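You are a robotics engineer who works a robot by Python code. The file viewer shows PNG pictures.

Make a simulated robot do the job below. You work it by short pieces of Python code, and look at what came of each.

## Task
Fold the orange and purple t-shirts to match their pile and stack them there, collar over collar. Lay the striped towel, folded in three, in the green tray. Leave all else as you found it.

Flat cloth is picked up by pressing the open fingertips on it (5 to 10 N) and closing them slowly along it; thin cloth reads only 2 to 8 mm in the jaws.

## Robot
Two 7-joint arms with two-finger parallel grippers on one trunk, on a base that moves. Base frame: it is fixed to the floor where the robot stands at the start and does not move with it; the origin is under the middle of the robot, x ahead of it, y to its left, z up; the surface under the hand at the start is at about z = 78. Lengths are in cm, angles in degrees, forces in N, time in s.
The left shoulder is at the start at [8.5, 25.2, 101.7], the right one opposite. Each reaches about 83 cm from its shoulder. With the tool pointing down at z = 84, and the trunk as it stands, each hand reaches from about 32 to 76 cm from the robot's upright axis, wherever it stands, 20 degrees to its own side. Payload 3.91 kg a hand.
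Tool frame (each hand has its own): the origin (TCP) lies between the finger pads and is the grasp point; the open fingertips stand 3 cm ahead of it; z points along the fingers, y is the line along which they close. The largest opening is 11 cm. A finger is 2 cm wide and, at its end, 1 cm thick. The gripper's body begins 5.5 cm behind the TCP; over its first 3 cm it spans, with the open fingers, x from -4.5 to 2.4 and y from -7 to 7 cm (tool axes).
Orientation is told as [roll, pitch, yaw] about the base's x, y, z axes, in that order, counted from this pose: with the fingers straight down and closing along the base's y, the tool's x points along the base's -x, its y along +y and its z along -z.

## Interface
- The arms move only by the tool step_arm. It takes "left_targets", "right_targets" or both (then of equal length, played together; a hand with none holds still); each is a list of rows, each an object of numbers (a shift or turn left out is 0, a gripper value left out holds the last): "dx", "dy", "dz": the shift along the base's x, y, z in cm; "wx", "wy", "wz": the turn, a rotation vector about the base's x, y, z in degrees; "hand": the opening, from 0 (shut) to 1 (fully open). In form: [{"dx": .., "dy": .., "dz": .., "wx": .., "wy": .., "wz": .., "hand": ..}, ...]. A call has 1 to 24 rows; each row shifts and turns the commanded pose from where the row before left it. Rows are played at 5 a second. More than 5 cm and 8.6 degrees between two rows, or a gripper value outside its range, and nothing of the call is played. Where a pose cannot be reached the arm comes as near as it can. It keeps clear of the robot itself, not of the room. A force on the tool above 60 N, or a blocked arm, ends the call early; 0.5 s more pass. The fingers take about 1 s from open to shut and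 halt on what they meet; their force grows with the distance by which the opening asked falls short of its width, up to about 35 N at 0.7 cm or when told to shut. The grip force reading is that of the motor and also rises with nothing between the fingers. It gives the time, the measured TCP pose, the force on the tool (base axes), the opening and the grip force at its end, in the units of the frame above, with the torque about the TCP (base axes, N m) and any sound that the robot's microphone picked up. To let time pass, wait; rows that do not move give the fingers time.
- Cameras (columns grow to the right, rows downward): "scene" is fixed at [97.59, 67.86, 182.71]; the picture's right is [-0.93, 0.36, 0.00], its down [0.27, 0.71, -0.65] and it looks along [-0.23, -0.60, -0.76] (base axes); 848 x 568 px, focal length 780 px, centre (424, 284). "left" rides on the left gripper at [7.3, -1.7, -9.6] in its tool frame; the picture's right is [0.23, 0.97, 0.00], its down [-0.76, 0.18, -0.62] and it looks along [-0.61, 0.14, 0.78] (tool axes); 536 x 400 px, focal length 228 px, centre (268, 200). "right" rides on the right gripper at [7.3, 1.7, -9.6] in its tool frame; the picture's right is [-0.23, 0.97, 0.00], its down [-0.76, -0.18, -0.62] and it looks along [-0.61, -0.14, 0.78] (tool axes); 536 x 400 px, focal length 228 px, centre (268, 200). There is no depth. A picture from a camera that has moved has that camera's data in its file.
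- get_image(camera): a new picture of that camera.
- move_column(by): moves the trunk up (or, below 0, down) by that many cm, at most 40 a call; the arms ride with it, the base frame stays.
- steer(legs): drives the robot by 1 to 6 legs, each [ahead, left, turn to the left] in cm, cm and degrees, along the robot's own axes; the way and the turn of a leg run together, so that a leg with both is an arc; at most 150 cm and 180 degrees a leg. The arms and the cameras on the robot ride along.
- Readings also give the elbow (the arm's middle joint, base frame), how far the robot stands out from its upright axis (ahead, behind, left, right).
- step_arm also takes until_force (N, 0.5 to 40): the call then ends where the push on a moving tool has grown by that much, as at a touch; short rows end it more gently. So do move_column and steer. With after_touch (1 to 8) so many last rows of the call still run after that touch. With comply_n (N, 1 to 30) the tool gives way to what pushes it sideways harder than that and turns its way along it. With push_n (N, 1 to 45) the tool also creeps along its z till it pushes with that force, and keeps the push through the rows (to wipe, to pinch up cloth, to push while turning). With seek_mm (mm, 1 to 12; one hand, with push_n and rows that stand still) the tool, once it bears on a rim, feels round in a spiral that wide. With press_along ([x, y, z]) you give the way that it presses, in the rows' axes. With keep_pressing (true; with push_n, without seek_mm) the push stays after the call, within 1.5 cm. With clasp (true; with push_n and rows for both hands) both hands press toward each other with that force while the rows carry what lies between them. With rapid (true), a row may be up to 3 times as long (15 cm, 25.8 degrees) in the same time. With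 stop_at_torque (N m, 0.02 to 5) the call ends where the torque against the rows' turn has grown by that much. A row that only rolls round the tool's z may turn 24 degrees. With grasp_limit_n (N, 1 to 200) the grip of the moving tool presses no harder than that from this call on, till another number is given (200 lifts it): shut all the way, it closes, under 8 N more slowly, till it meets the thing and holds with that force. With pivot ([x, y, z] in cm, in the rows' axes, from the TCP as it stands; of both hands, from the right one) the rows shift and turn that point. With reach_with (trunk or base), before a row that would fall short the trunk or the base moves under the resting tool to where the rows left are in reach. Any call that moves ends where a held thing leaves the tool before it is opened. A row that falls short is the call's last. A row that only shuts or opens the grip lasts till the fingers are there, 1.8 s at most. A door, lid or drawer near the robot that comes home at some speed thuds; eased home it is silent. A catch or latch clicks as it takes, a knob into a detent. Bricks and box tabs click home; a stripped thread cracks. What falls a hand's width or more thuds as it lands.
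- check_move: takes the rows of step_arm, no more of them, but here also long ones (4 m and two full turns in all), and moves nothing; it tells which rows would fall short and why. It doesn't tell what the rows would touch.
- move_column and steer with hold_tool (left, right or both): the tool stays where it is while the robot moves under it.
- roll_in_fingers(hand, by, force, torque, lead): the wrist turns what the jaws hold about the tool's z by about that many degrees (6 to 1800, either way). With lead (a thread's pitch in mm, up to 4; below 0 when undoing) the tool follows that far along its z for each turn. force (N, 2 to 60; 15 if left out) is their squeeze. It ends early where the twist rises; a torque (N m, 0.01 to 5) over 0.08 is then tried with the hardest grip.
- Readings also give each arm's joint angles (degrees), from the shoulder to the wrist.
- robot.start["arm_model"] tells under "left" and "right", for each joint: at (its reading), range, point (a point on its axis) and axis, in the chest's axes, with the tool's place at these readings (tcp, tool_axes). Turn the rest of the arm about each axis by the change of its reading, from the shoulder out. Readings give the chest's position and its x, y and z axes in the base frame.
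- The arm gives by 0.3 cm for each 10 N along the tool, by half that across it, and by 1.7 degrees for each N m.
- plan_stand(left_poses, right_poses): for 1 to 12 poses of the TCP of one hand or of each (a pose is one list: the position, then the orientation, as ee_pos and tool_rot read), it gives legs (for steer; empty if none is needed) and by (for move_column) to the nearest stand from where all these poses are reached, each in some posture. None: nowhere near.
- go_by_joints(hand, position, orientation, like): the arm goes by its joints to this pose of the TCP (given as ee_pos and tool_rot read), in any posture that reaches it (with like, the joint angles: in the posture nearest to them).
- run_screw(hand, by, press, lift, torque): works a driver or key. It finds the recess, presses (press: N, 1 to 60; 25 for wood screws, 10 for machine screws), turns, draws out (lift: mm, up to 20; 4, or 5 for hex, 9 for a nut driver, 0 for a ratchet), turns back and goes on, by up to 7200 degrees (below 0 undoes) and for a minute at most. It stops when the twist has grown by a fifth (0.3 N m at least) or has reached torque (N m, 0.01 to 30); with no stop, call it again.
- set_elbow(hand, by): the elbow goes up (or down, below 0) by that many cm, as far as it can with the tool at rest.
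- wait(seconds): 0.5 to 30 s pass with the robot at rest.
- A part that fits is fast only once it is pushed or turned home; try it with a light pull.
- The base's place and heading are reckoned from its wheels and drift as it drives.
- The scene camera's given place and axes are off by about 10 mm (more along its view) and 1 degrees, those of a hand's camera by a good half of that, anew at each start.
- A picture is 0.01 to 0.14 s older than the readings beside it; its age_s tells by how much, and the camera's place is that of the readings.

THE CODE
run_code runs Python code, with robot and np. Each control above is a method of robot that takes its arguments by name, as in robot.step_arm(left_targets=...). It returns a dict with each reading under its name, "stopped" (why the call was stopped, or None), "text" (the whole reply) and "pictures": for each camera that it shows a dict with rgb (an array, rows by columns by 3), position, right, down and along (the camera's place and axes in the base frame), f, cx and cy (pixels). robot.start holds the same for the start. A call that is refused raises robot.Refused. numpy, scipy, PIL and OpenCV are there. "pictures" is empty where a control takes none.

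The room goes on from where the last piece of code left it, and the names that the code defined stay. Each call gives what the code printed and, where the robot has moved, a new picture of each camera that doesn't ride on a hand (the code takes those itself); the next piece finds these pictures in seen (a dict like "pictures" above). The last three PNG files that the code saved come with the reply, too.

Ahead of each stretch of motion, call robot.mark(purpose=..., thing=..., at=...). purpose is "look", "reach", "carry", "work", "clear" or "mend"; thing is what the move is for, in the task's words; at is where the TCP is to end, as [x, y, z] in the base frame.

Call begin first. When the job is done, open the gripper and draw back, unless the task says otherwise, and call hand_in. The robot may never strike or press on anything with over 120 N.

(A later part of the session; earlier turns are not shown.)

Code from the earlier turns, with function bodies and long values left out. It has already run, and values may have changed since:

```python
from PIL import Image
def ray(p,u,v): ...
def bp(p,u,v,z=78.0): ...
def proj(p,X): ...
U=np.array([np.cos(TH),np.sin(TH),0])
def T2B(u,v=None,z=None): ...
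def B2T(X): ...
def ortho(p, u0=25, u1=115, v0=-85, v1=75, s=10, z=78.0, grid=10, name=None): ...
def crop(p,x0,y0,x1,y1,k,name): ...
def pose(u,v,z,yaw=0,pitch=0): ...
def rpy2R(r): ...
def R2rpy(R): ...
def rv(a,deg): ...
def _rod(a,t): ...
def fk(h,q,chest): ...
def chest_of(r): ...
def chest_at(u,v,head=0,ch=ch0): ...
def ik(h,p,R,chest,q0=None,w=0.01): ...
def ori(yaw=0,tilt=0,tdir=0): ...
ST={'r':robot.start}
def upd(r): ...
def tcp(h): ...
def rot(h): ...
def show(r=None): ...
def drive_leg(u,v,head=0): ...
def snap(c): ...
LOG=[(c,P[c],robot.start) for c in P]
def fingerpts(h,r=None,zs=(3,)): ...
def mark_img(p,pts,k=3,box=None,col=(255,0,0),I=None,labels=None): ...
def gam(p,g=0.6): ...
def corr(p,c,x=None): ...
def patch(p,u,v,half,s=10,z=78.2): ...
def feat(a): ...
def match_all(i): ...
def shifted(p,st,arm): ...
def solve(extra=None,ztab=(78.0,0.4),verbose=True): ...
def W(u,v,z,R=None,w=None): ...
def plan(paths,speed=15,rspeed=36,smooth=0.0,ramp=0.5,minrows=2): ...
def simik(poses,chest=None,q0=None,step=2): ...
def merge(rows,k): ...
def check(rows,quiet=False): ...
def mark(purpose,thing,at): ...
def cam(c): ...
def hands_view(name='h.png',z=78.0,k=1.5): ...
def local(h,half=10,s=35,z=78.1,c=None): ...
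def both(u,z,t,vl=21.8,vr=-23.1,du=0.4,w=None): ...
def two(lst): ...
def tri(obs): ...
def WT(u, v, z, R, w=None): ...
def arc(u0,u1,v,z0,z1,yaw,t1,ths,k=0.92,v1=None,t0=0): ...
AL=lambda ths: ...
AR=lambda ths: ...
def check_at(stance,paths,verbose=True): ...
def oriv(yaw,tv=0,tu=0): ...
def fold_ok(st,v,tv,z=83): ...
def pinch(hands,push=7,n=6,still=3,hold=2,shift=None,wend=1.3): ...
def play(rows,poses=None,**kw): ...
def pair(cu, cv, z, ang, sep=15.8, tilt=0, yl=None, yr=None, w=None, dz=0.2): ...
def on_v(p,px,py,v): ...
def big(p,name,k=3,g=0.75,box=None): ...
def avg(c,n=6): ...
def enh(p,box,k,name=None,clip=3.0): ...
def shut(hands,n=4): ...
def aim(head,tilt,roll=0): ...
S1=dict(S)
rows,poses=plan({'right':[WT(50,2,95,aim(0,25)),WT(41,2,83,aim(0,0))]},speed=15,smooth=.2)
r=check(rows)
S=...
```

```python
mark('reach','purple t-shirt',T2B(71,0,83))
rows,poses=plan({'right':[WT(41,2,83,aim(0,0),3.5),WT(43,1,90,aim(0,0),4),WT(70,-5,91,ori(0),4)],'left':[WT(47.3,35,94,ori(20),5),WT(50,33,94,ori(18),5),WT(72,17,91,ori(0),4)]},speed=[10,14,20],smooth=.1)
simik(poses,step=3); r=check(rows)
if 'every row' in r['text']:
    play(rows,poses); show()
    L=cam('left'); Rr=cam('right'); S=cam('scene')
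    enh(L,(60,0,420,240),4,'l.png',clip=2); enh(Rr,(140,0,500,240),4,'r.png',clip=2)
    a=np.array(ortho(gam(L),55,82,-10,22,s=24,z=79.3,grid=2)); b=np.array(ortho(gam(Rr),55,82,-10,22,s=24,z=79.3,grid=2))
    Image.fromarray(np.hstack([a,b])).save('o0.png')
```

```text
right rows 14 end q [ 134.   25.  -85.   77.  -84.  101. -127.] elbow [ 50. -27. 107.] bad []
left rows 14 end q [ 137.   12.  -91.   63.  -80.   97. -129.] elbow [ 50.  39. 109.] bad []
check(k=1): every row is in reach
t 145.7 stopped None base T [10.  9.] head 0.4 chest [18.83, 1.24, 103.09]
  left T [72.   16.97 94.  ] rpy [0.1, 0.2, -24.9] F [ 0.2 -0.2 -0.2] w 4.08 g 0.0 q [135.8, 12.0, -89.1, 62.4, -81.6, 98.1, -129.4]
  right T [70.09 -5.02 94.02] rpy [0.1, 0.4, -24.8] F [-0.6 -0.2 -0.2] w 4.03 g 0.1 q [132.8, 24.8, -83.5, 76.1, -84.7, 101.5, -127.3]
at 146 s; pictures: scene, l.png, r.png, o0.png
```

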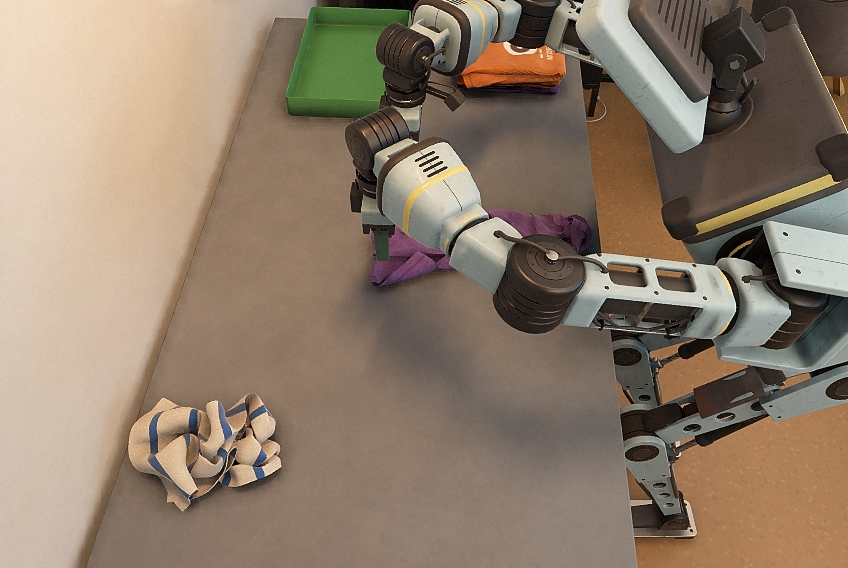

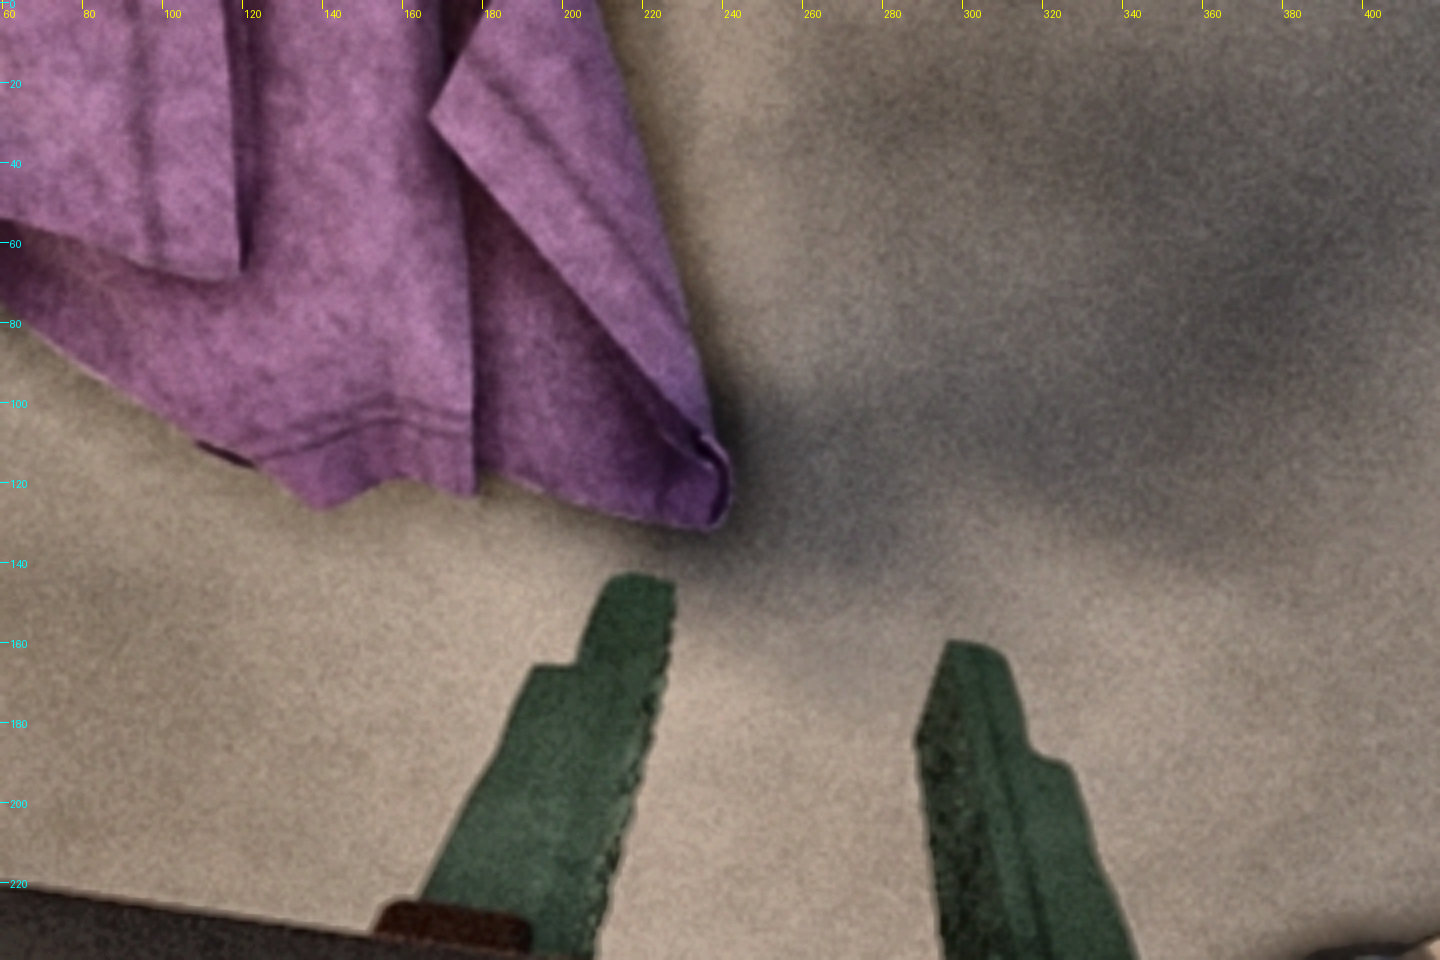

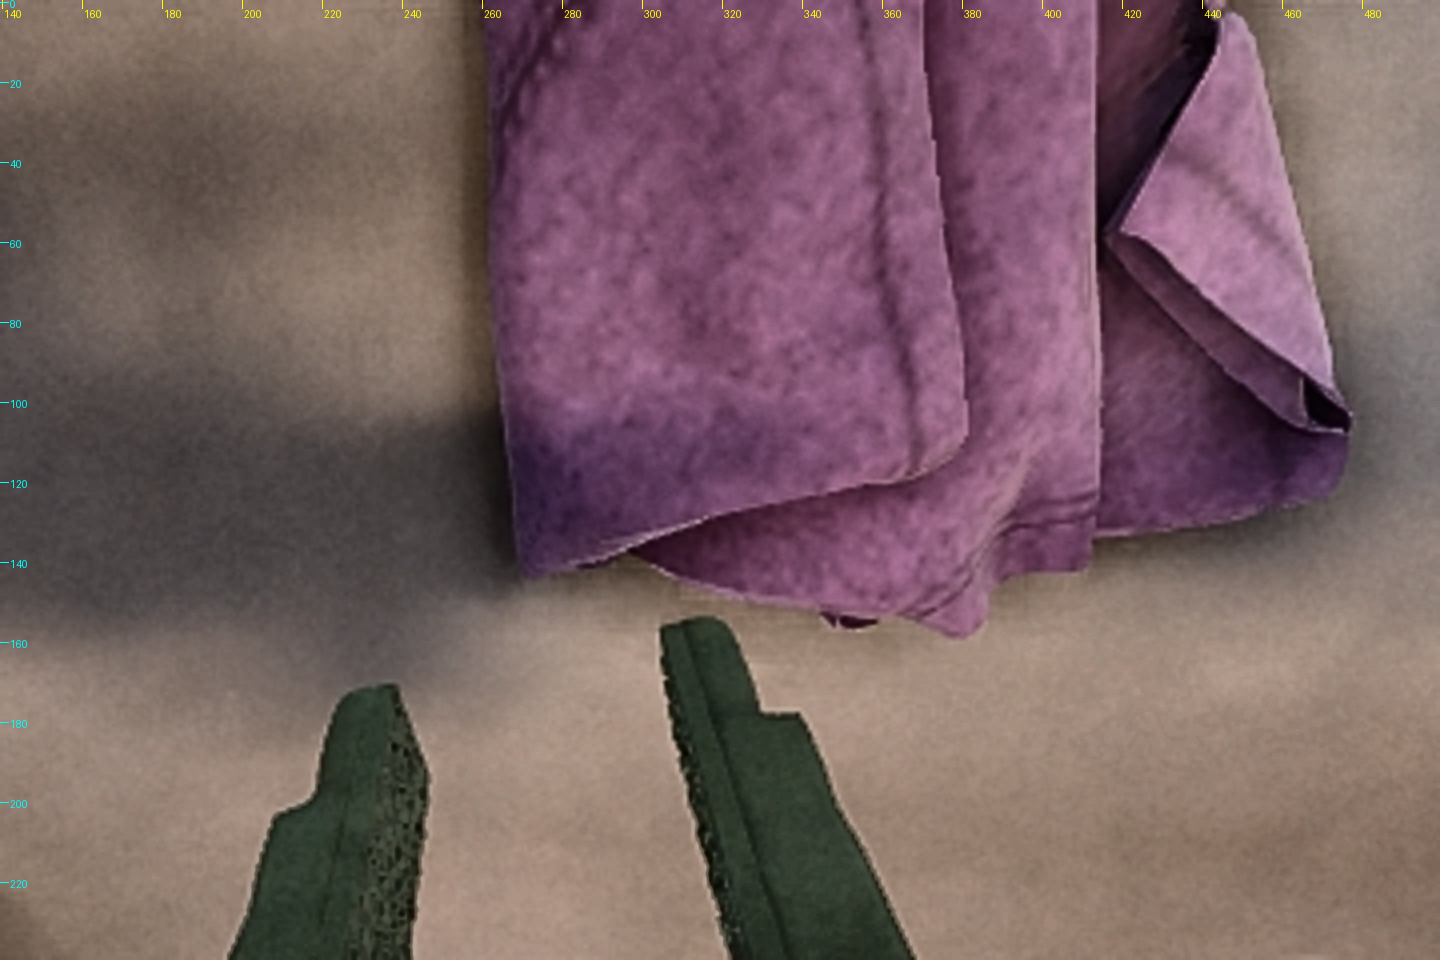

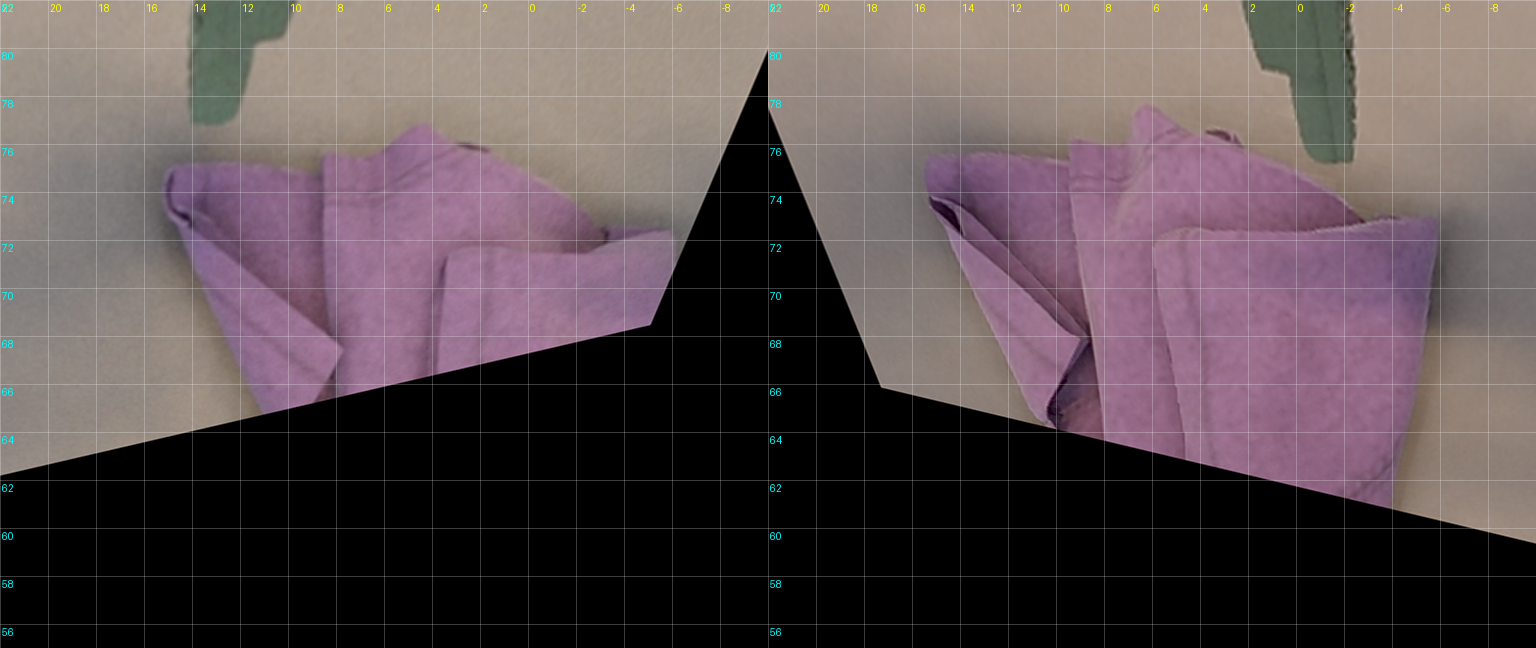

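```python
for n,a,b in(('R tip',(120,67),(380,110)),('R stitch',(99,66),(368,117)),('L tip',(239,130),(473,123)),('L curl',(234,108),(477,104)),('L under',(167,29),(419,58)),('collar fold',(178,123),(412,142)),('collar tip',(140,127),(380,159)),('collar seam',(177,104),(413,124))):
    print(n,tri([(L,*a),(Rr,*b)]))
Sx=corr([p for c,p,r in LOG if c=='scene'][-2],'scene')
print(tri([(L,120,67),(Rr,380,110),(Sx,400,232)]),tri([(L,167,29),(Rr,419,58),(Sx,418,250)]))
enh(Sx,(355,185,475,300),10,'c1.png',clip=2)
```

```text
R tip (array([70.7,  4.8, 82.1]), array([0.1, 0.1]))
R stitch (array([70.8,  3.5, 82.7]), array([0.11, 0.11]))
L tip (array([74.9, 14.9, 79.9]), array([0.28, 0.28]))
L curl (array([72.5, 14.1, 80.7]), array([0.32, 0.32]))
L under (array([67.4,  8.2, 80.8]), array([0.17, 0.17]))
collar fold (array([75.2,  8.8, 80.5]), array([0.27, 0.27]))
collar tip (array([76.1,  5.3, 81.3]), array([0.23, 0.23]))
collar seam (array([73.3,  8.7, 80.4]), array([0.23, 0.23]))
(array([70.6,  4.9, 81.7]), array([0.27, 0.35, 0.53])) (array([67.2,  8.3, 80.6]), array([0.14, 0.44, 0.54]))
at 146 s; pictures: c1.png
```

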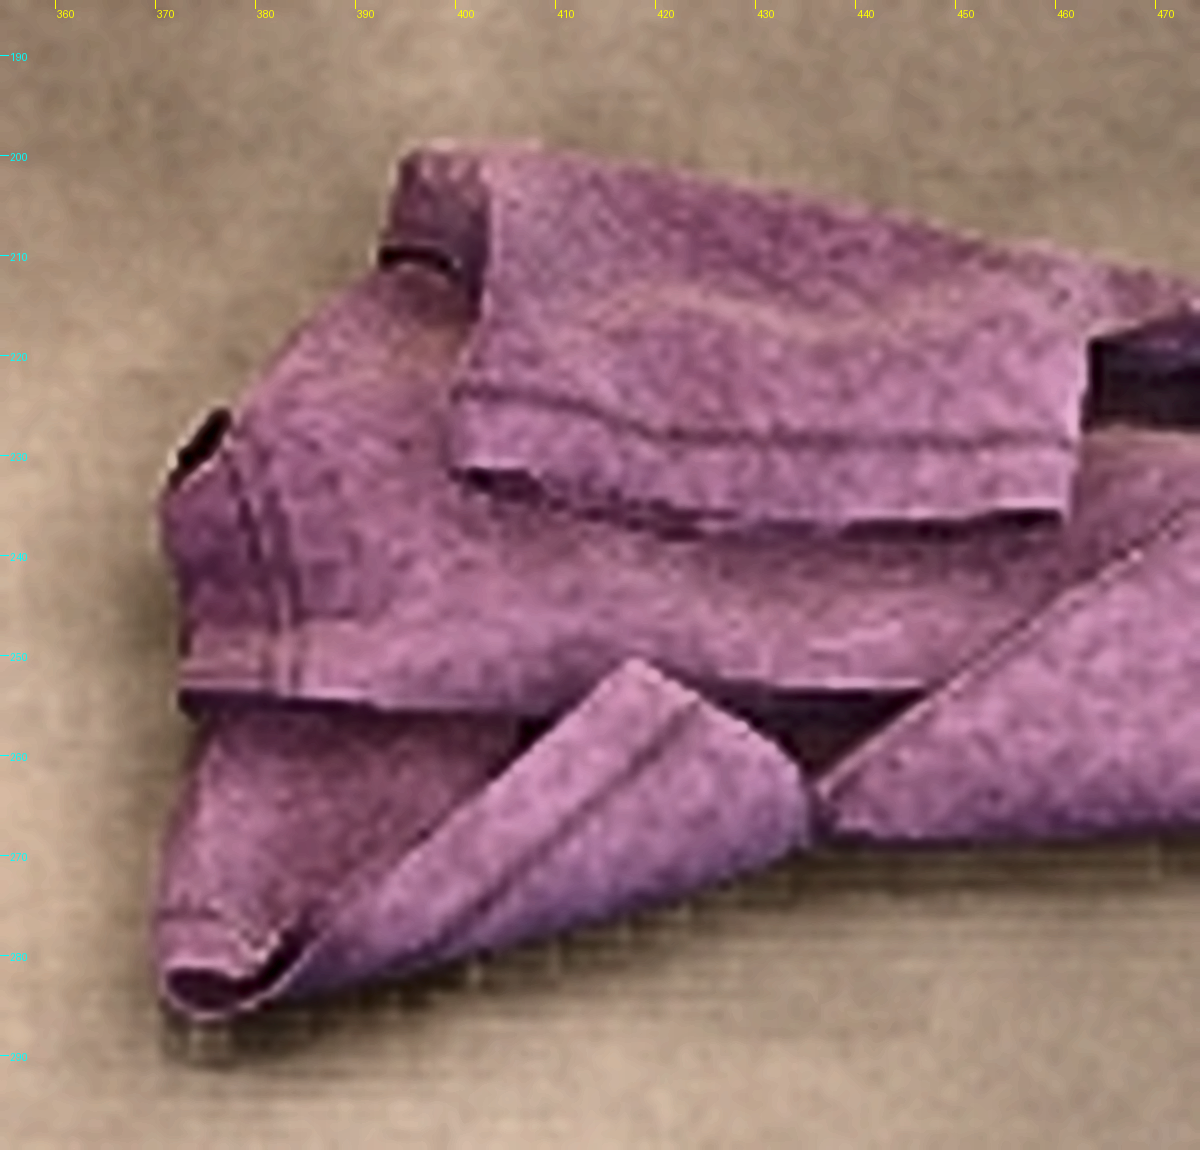

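```python
rows,poses=plan({'right':[WT(69.7,0,88,ori(-70),4.4),WT(69.7,3.0,84.5,ori(-90),4.4),WT(69.7,3.0,81.1,ori(-90),4.4)],'left':[WT(72,20,91,ori(0),4),WT(72.5,21,91,ori(0),4),WT(72.5,21,91,ori(0),4)]},speed=[14,10,7],rspeed=40)
simik(poses,step=3); r=check(rows)
if 'every row' in r['text']:
    play(rows,poses)
    Rr=cam('right'); a=enh(Rr,(120,40,440,260),3,clip=2)
    shut(['right']); show()
    Rr=cam('right'); L=cam('left'); b=enh(Rr,(120,40,440,260),3,clip=2); Image.fromarray(np.hstack([np.array(a),np.array(b)])).save('r.png'); enh(L,(0,0,300,240),4,'l.png',clip=2)
```

```text
right rows 17 end q [126.  15. -90.  74. -89.  91. -31.] elbow [ 51. -22. 103.] bad []
left rows 17 end q [ 136.   17.  -89.   65.  -82.   98. -132.] elbow [ 50.  42. 108.] bad []
check(k=1): every row is in reach
t 151.7 stopped None base T [10.  9.] head 0.4 chest [18.84, 1.22, 102.91]
  left T [72.49 21.   94.  ] rpy [0.0, -0.4, -24.8] F [ 0.  -0.1 -0.4] w 4.08 g 0.0 q [135.9, 17.5, -88.9, 65.7, -82.4, 98.1, -131.6]
  right T [69.63  3.02 84.08] rpy [0.0, -0.4, -115.0] F [-0.8  0.1 -0.3] w 0.29 g 34.8 q [126.4, 15.3, -90.3, 74.1, -88.7, 90.9, -30.6]
at 152 s; pictures: scene, r.png, l.png
```

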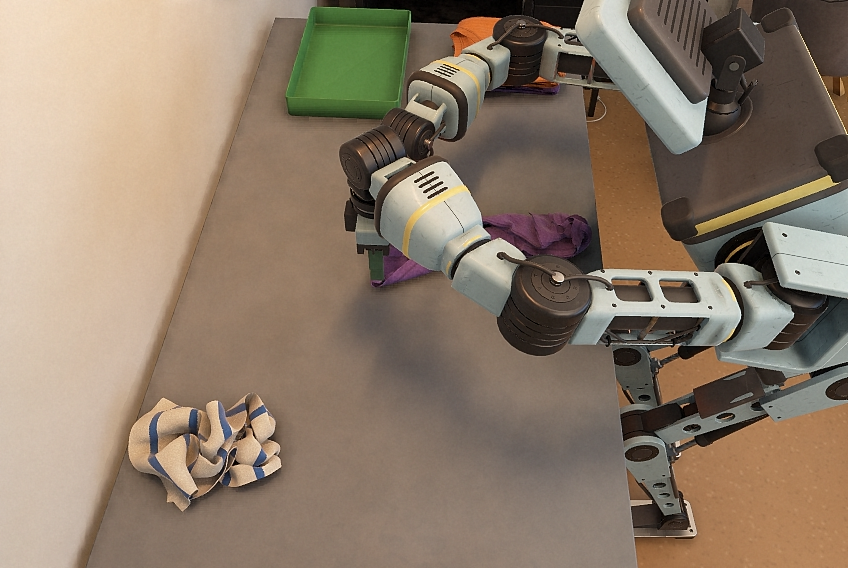

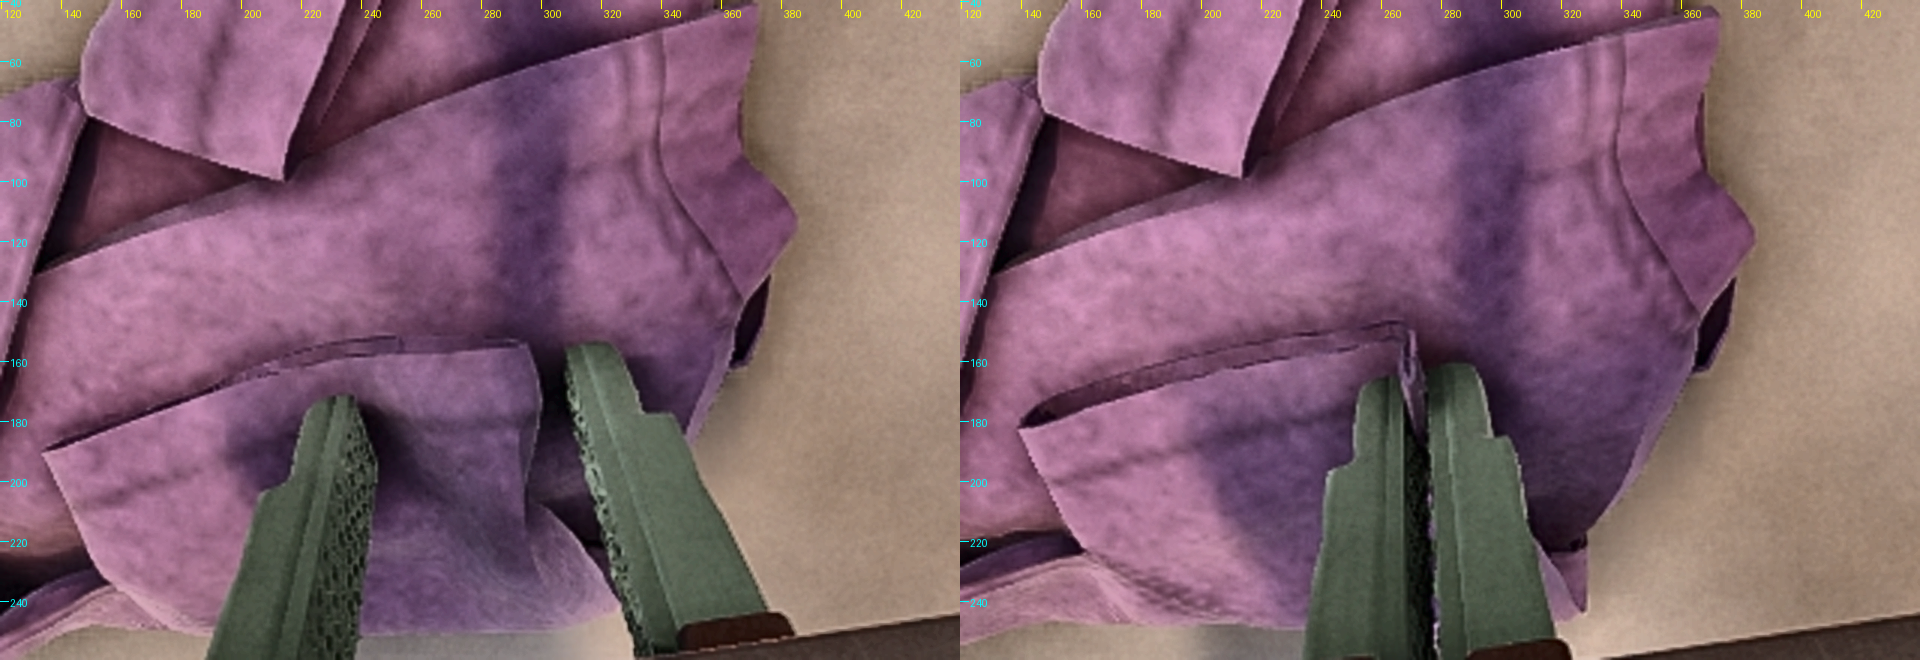

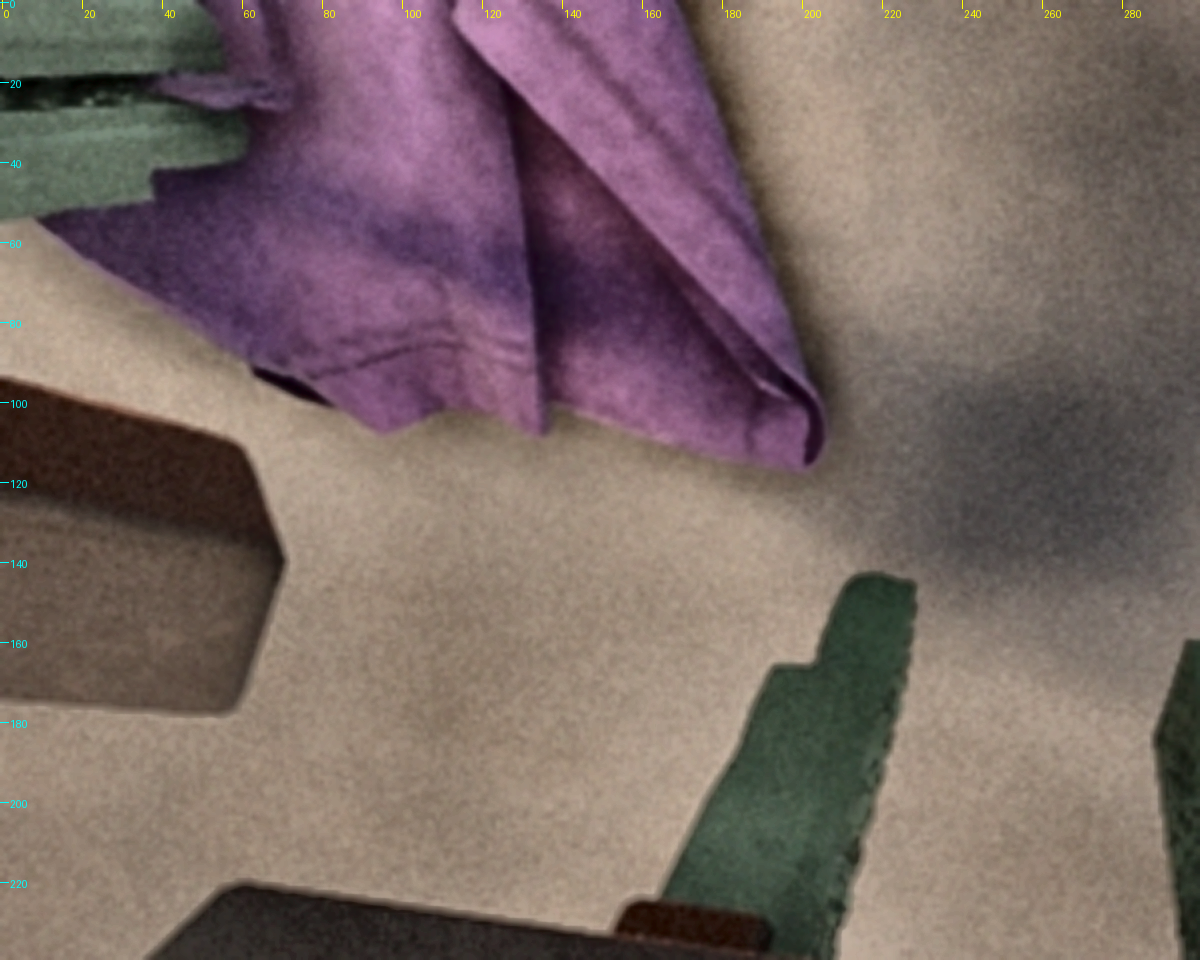

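```python
mark('work','purple t-shirt',T2B(67.5,-15,83))
rows,poses=plan({'right':[WT(69.5,0.5,85.5,oriv(-90,8)),WT(69,-5,87.5,oriv(-90,22)),WT(68,-10.5,85.5,oriv(-90,35)),WT(67.5,-13,81.5,oriv(-90,42))],
 'left':[WT(72.5,21,91,ori(15),4),WT(73,20,90,ori(40),4),WT(73.5,16,87,ori(65),4),WT(73.7,13.4,84,ori(90),4)]},speed=12,smooth=.15)
simik(poses,step=3); r=check(rows)
if 'every row' in r['text']:
    play(rows,poses); show(); hands_view(z=78.6)
    Image.fromarray(local('left',z=79.2)).save('o1.png')
```

```text
right rows 16 end q [107.  54. -71.  87. -64.  73. -63.] elbow [ 40. -41.  96.] bad []
left rows 16 end q [131.   5. -94.  55. -83.  91. -41.] elbow [ 51.  35. 105.] bad []
check(k=1): every row is in reach
t 155.5 stopped None base T [10.  9.] head 0.4 chest [18.83, 1.24, 103.1]
  left T [73.68 13.42 87.  ] rpy [-0.2, 0.0, 64.8] F [-0.   0.1 -0.2] w 4.08 g 0.1 q [130.9, 5.3, -94.4, 54.9, -82.9, 90.4, -41.3]
  right T [ 67.5  -15.08  83.7 ] rpy [-0.1, 42.4, -114.9] F [-1.5 -0.  -0.4] w 0.29 g 35.3 q [105.6, 53.7, -69.0, 86.7, -64.3, 73.5, -63.1]
at 155 s; pictures: scene, h.png, o1.png
```

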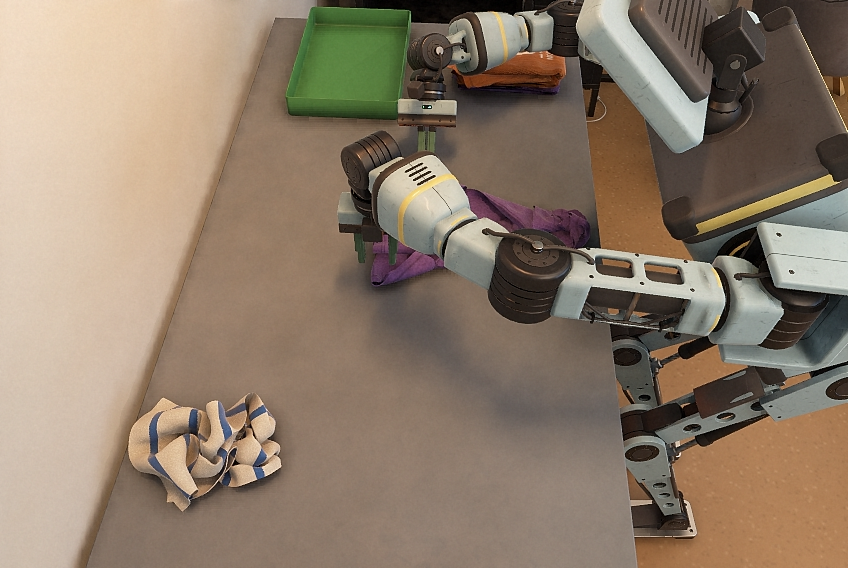

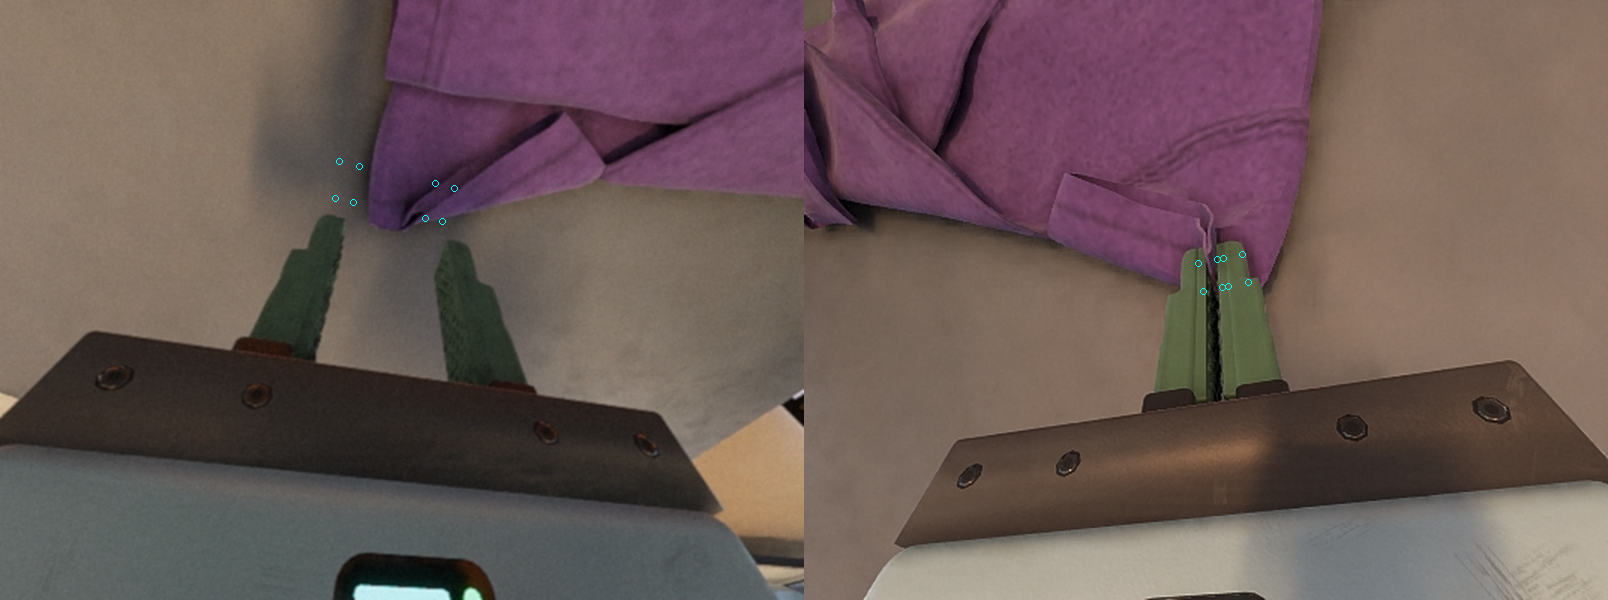

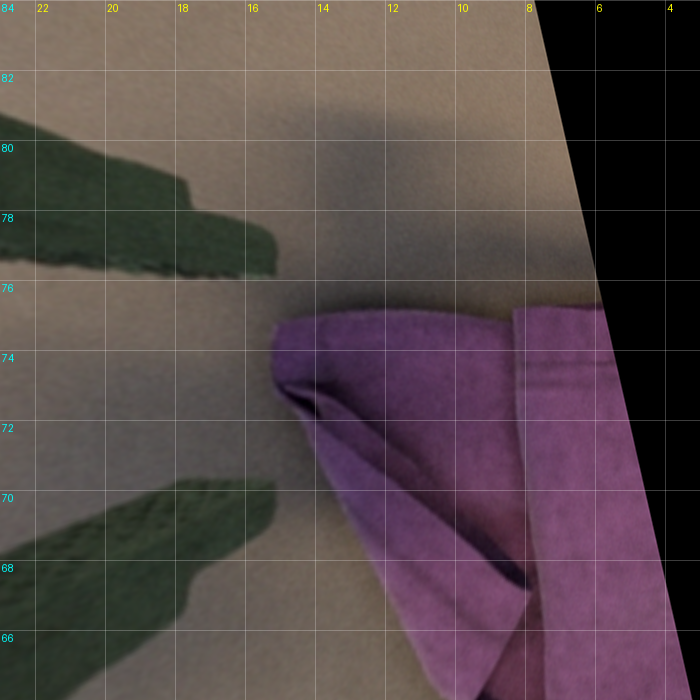

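```python
mark('reach','purple t-shirt',T2B(73.7,13.8,81.7))
rows,poses=plan({'left':[WT(73.7,13.8,78.8,ori(90),4.1)]},speed=8,ramp=.3)
play(rows,poses); shut(['left']); show()
if ST['r']['left_gripper_width']>0.12:
    mark('work','purple t-shirt',T2B(68,37,84))
    rows,poses=plan({'left':[WT(73,19,82.5,oriv(90,-10)),WT(68.5,36,82,oriv(90,-25))]},speed=13,smooth=.15)
    simik(poses,step=3); r=check(rows)
    play(rows,poses); show(); hands_view(z=78.6)
    S=cam('scene'); ortho(gam(S),30,90,-25,45,s=16,z=78.8,grid=5,name='o0.png')
```

```text
t 158.9 stopped None base T [10.  9.] head 0.4 chest [18.83, 1.24, 103.1]
  left T [73.71 13.82 81.85] rpy [-0.2, 0.1, 65.3] F [-0.2 -0.2  0.5] w 0.28 g 35.0 q [126.4, 6.1, -96.1, 56.1, -85.4, 85.9, -40.5]
  right T [ 67.5  -15.06  83.74] rpy [0.0, 42.2, -114.8] F [-0.9  0.1 -0.3] w 0.29 g 34.8 q [105.7, 53.7, -69.0, 86.8, -64.5, 73.6, -63.0]
left rows 13 end q [121.  52. -84.  84. -71.  80. -60.] elbow [ 41.  59. 101.] bad []
check(k=1): every row is in reach
t 161.9 stopped None base T [10.  9.] head 0.4 chest [18.86, 1.21, 102.83]
  left T [68.54 37.32 84.65] rpy [0.4, 25.0, 65.1] F [ 0.1 -0.6  0. ] w 0.26 g 34.8 q [123.0, 51.6, -86.9, 83.3, -69.5, 79.2, -60.7]
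  right T [ 67.5  -15.04  83.75] rpy [0.0, 42.2, -114.8] F [-1.1  0.9 -0.7] w 0.29 g 35.6 q [107.4, 54.1, -70.9, 87.0, -63.4, 73.0, -63.1]
at 162 s; pictures: scene, h.png, o0.png
```

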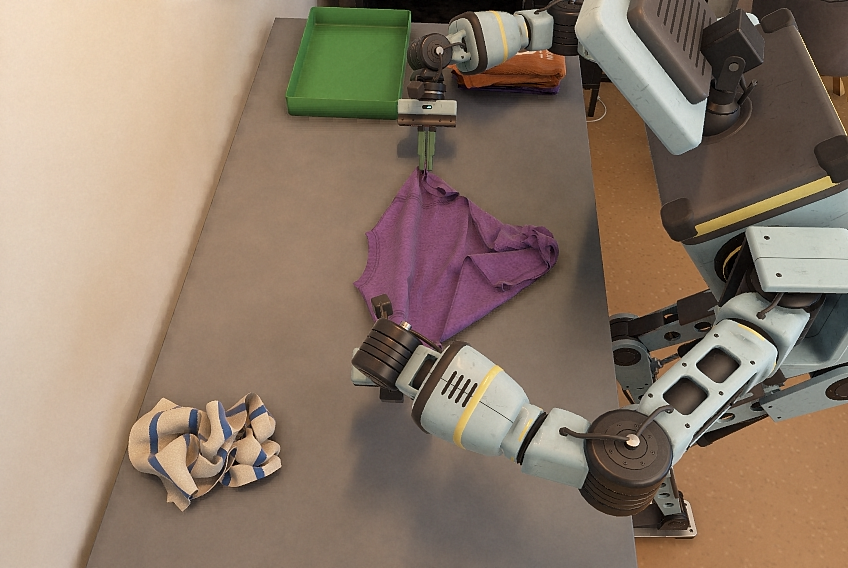

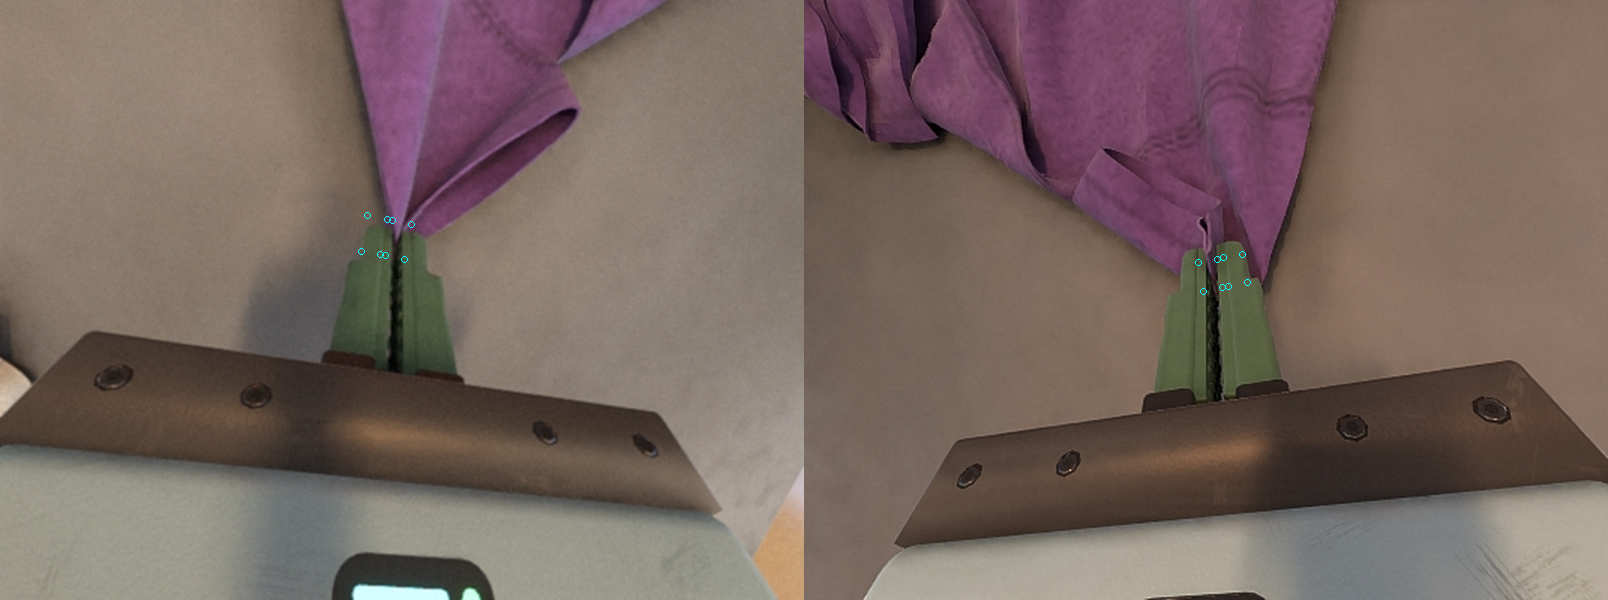

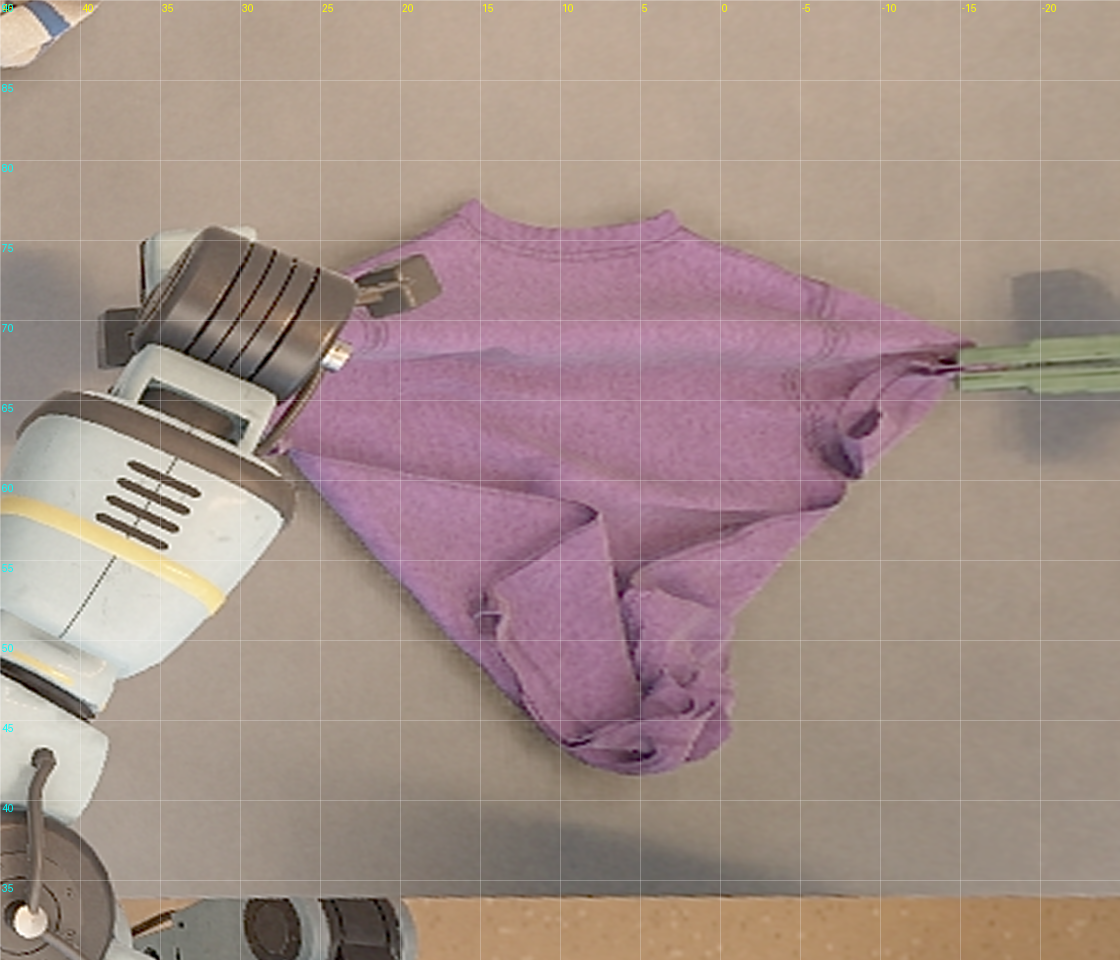

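```python
mark('reach','purple t-shirt',T2B(71.5,23.5,81.3))
rows,poses=plan({'left':[WT(68,35.5,80.5,oriv(90,-25),0),WT(68,35.5,80.5,oriv(90,-25),2.5),WT(68,35.5,84.5,oriv(90,-15),3.4),WT(71.3,23.6,84,ori(90),3.6)],
 'right':[WT(67.3,-13.2,80.6,oriv(-90,42),0),WT(67.3,-13.2,80.6,oriv(-90,42),2.5),WT(67.3,-14.5,84.5,oriv(-90,30),3.4),WT(71.3,-4.8,84,ori(-90),3.6)]},speed=[8,8,10,15],ramp=.3)
simik(poses,step=3); r=check(rows)
if 'every row' in r['text']:
    play(rows,poses); show(); hands_view(z=78.5)
    Image.fromarray((255*(np.hstack([local('left',z=78.6),local('right',z=78.8)])/255.)**.75).astype(np.uint8)).save('o1.png')
```

```text
left rows 11 end q [133.  24. -95.  75. -83.  90. -40.] elbow [ 49.  45. 106.] bad []
right rows 11 end q [128.  25. -87.  76. -88.  95. -38.] elbow [ 50. -27. 103.] bad []
check(k=1): every row is in reach
t 165.4 stopped None base T [10.  9.] head 0.4 chest [18.87, 1.2, 102.78]
  left T [71.24 23.53 87.05] rpy [-0.2, -0.1, 65.1] F [-0.2 -0.1 -0.6] w 3.56 g 0.2 q [132.4, 24.0, -94.7, 75.2, -83.2, 90.2, -39.5]
  right T [71.32 -4.78 87.06] rpy [0.1, 0.1, -115.0] F [-0.4  0.  -0.4] w 3.59 g 0.1 q [127.6, 24.6, -86.7, 75.8, -88.7, 94.8, -38.0]
at 165 s; pictures: scene, h.png, o1.png
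```

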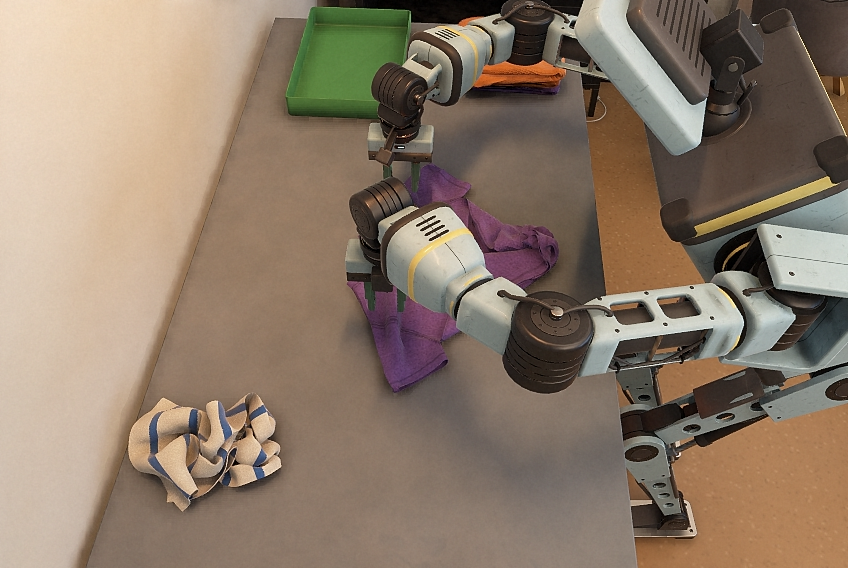

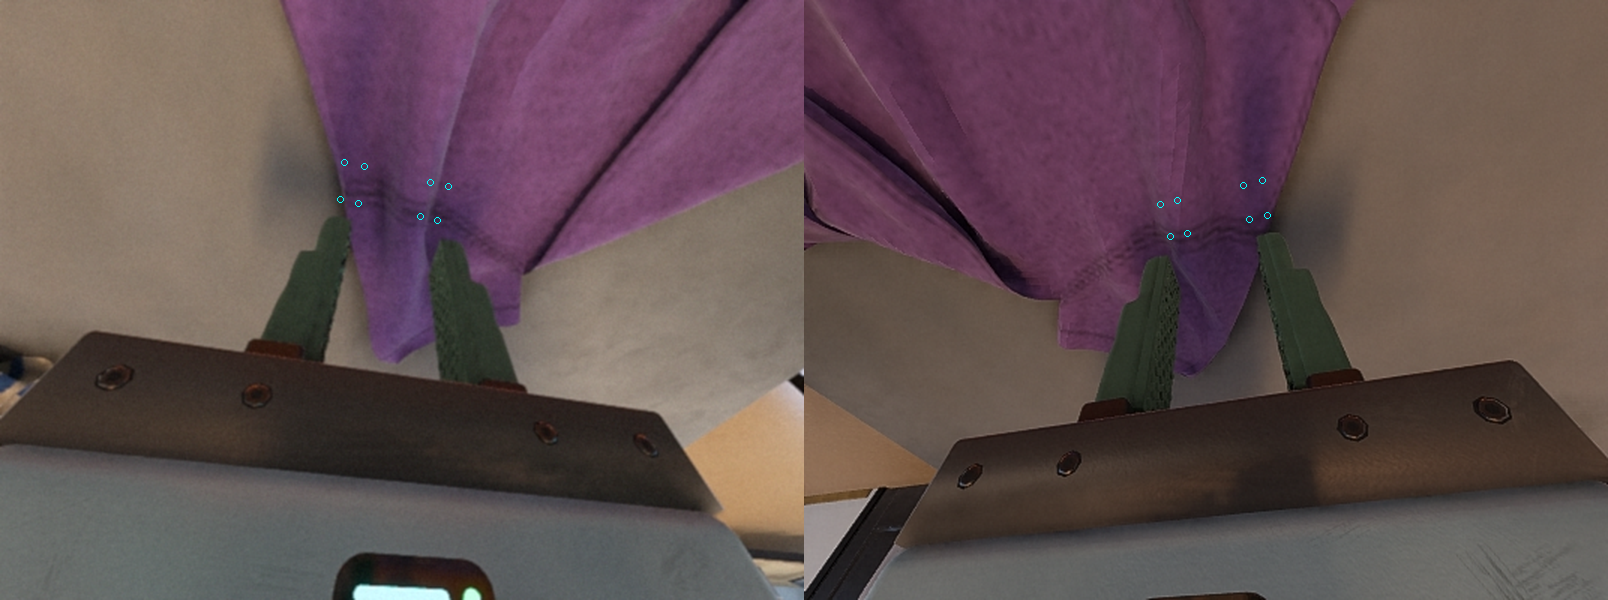

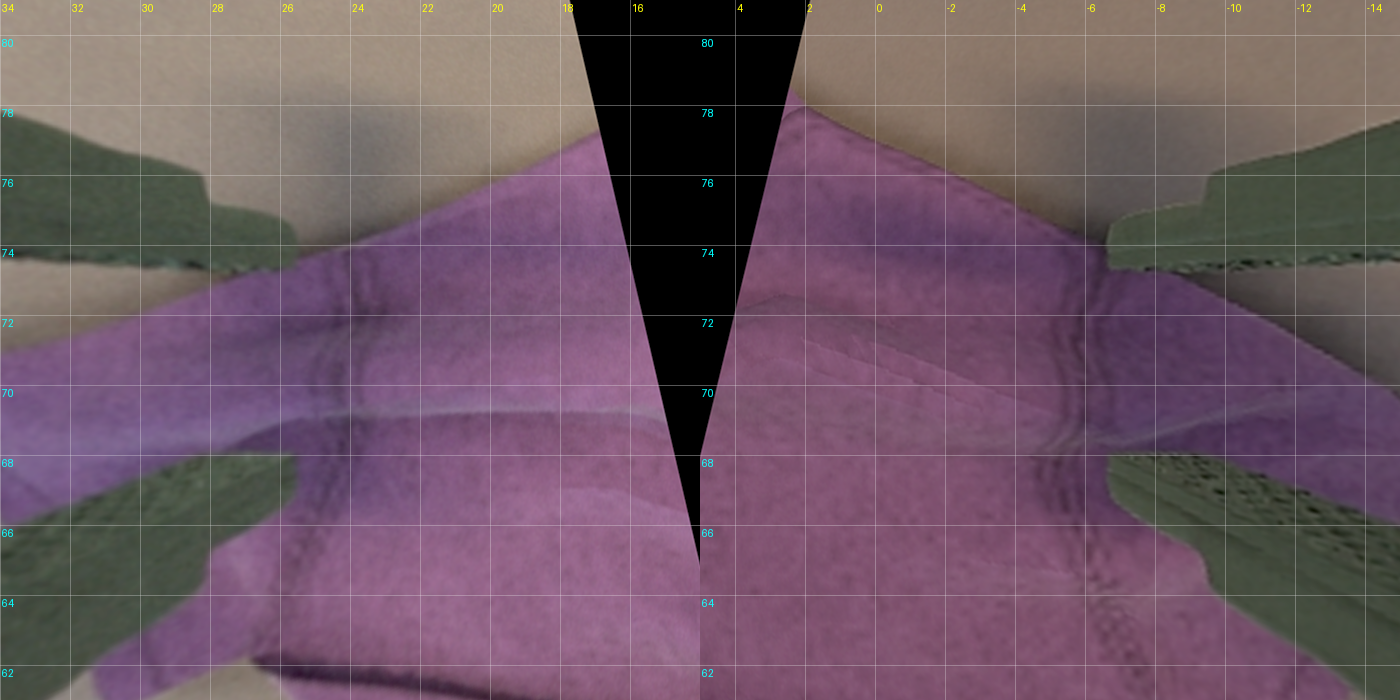

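```python
rows,poses=plan({'left':[WT(73.0,23.2,78.8,ori(90),3.6)],'right':[WT(73.4,-5.2,79.1,ori(-90),3.6)]},speed=8,ramp=.3)
play(rows,poses)
r=pinch(['left','right'],n=6,push=7,still=4,hold=3,shift={'left':-1.3*U,'right':-1.3*U}); show(); hands_view(z=78.4)
def sh(cu,cv,z,ang,sep=28.4,tl=0,tr=None,hl=0,hr=0,w=None,dz=0.3):
    # ang 0: side by side; -90: left far, right near
    d=np.array([-np.sin(np.radians(ang)),np.cos(np.radians(ang))])*sep/2; tr=tl if tr is None else tr
    return WT(cu+d[0],cv+d[1],z,ori(90+ang,tl,hl),w),WT(cu-d[0],cv-d[1],z+dz,ori(-90+ang,tr,hr),w)
for st in((13,-3,0),):
  for nm,a in dict(top=sh(64.3,-20,129,-90,tl=70,tr=35,hl=-25,hr=-10),top2=sh(64.3,-18,129,-90,tl=60,tr=20,hl=-25,hr=0),top3=sh(64.3,-15,129,-90,tl=55,tr=10,hl=-10,hr=0),mid=sh(64.3,-8,103,-90,tl=35,tr=0,hl=-20),end=sh(64.3,12,80,-90,tl=0,tr=0)).items():
    print(nm,end=' '); b=sh(66,-3,115,-30,tl=45)
    check_at(st,{'left':[b[0],a[0]],'right':[b[1],a[1]]})
```

```text
t 169.6 stopped None base T [10.  9.] head 0.4 chest [18.81, 1.24, 102.79]
  left T [71.79 23.25 81.37] rpy [-0.4, 0.4, 64.9] F [ 2.  -0.2  7.1] w 0.41 g 5.8 q [127.0, 23.2, -96.1, 73.9, -86.6, 85.0, -40.2]
  right T [72.13 -5.15 81.63] rpy [0.3, 0.0, -114.9] F [1.4 0.  6.4] w 0.4 g 35.4 q [122.8, 24.3, -88.4, 74.0, -92.2, 90.0, -39.9]
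top (13, -3, 0) left hand would fall short: row 2 (row 2: the arm would meet the robot's body; short by 1.1 cm and 2.0 degrees; the last pose is in reach with the trunk moved by 5.0 cm; with reach_with the robot looks for a place from which the rows are in reach) | right hand would fall short: row 1, 2 (row 1: the arm would meet the robot's body; short by 5.2 cm and 7.0 degrees; the last pose is in reach with the trunk moved by 20.0 c
top2 (13, -3, 0) left hand would fall short: row 2 (row 2: the arm would meet the robot's body; short by 3.3 cm and 6.0 degrees; the last pose is in reach with the trunk moved by 15.0 cm; with reach_with the robot looks for a place from which the rows are in reach) | right hand would fall short: row 1, 2 (row 1: the arm would meet the robot's body; short by 5.2 cm and 7.0 degrees; the last pose is in reach with the trunk moved by 20.0 
top3 (13, -3, 0) left hand would fall short: row 2 (row 2: the arm would meet the robot's body; short by 12.7 cm and 27.0 degrees; the last pose is in reach with the trunk moved by 15.0 cm; with reach_with the robot looks for a place from which the rows are in reach) | right hand would fall short: row 1, 2 (row 1: the arm would meet the robot's body; short by 5.2 cm and 7.0 degrees; the last pose is in reach with the trunk moved by 10.
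mid (13, -3, 0) right hand would fall short: row 1, 2 (row 1: the arm would meet the robot's body; short by 5.2 cm and 7.0 degrees; another posture of the arm reaches the last pose; with reach_with the robot looks for a place from which the rows are in reach)
end (13, -3, 0) right hand would fall short: row 1, 2 (row 1: the arm would meet the robot's body; short by 5.2 cm and 7.0 degrees; another posture of the arm reaches the last pose; with reach_with the robot looks for a place from which the rows are in reach)
at 170 s; pictures: scene, h.png
```

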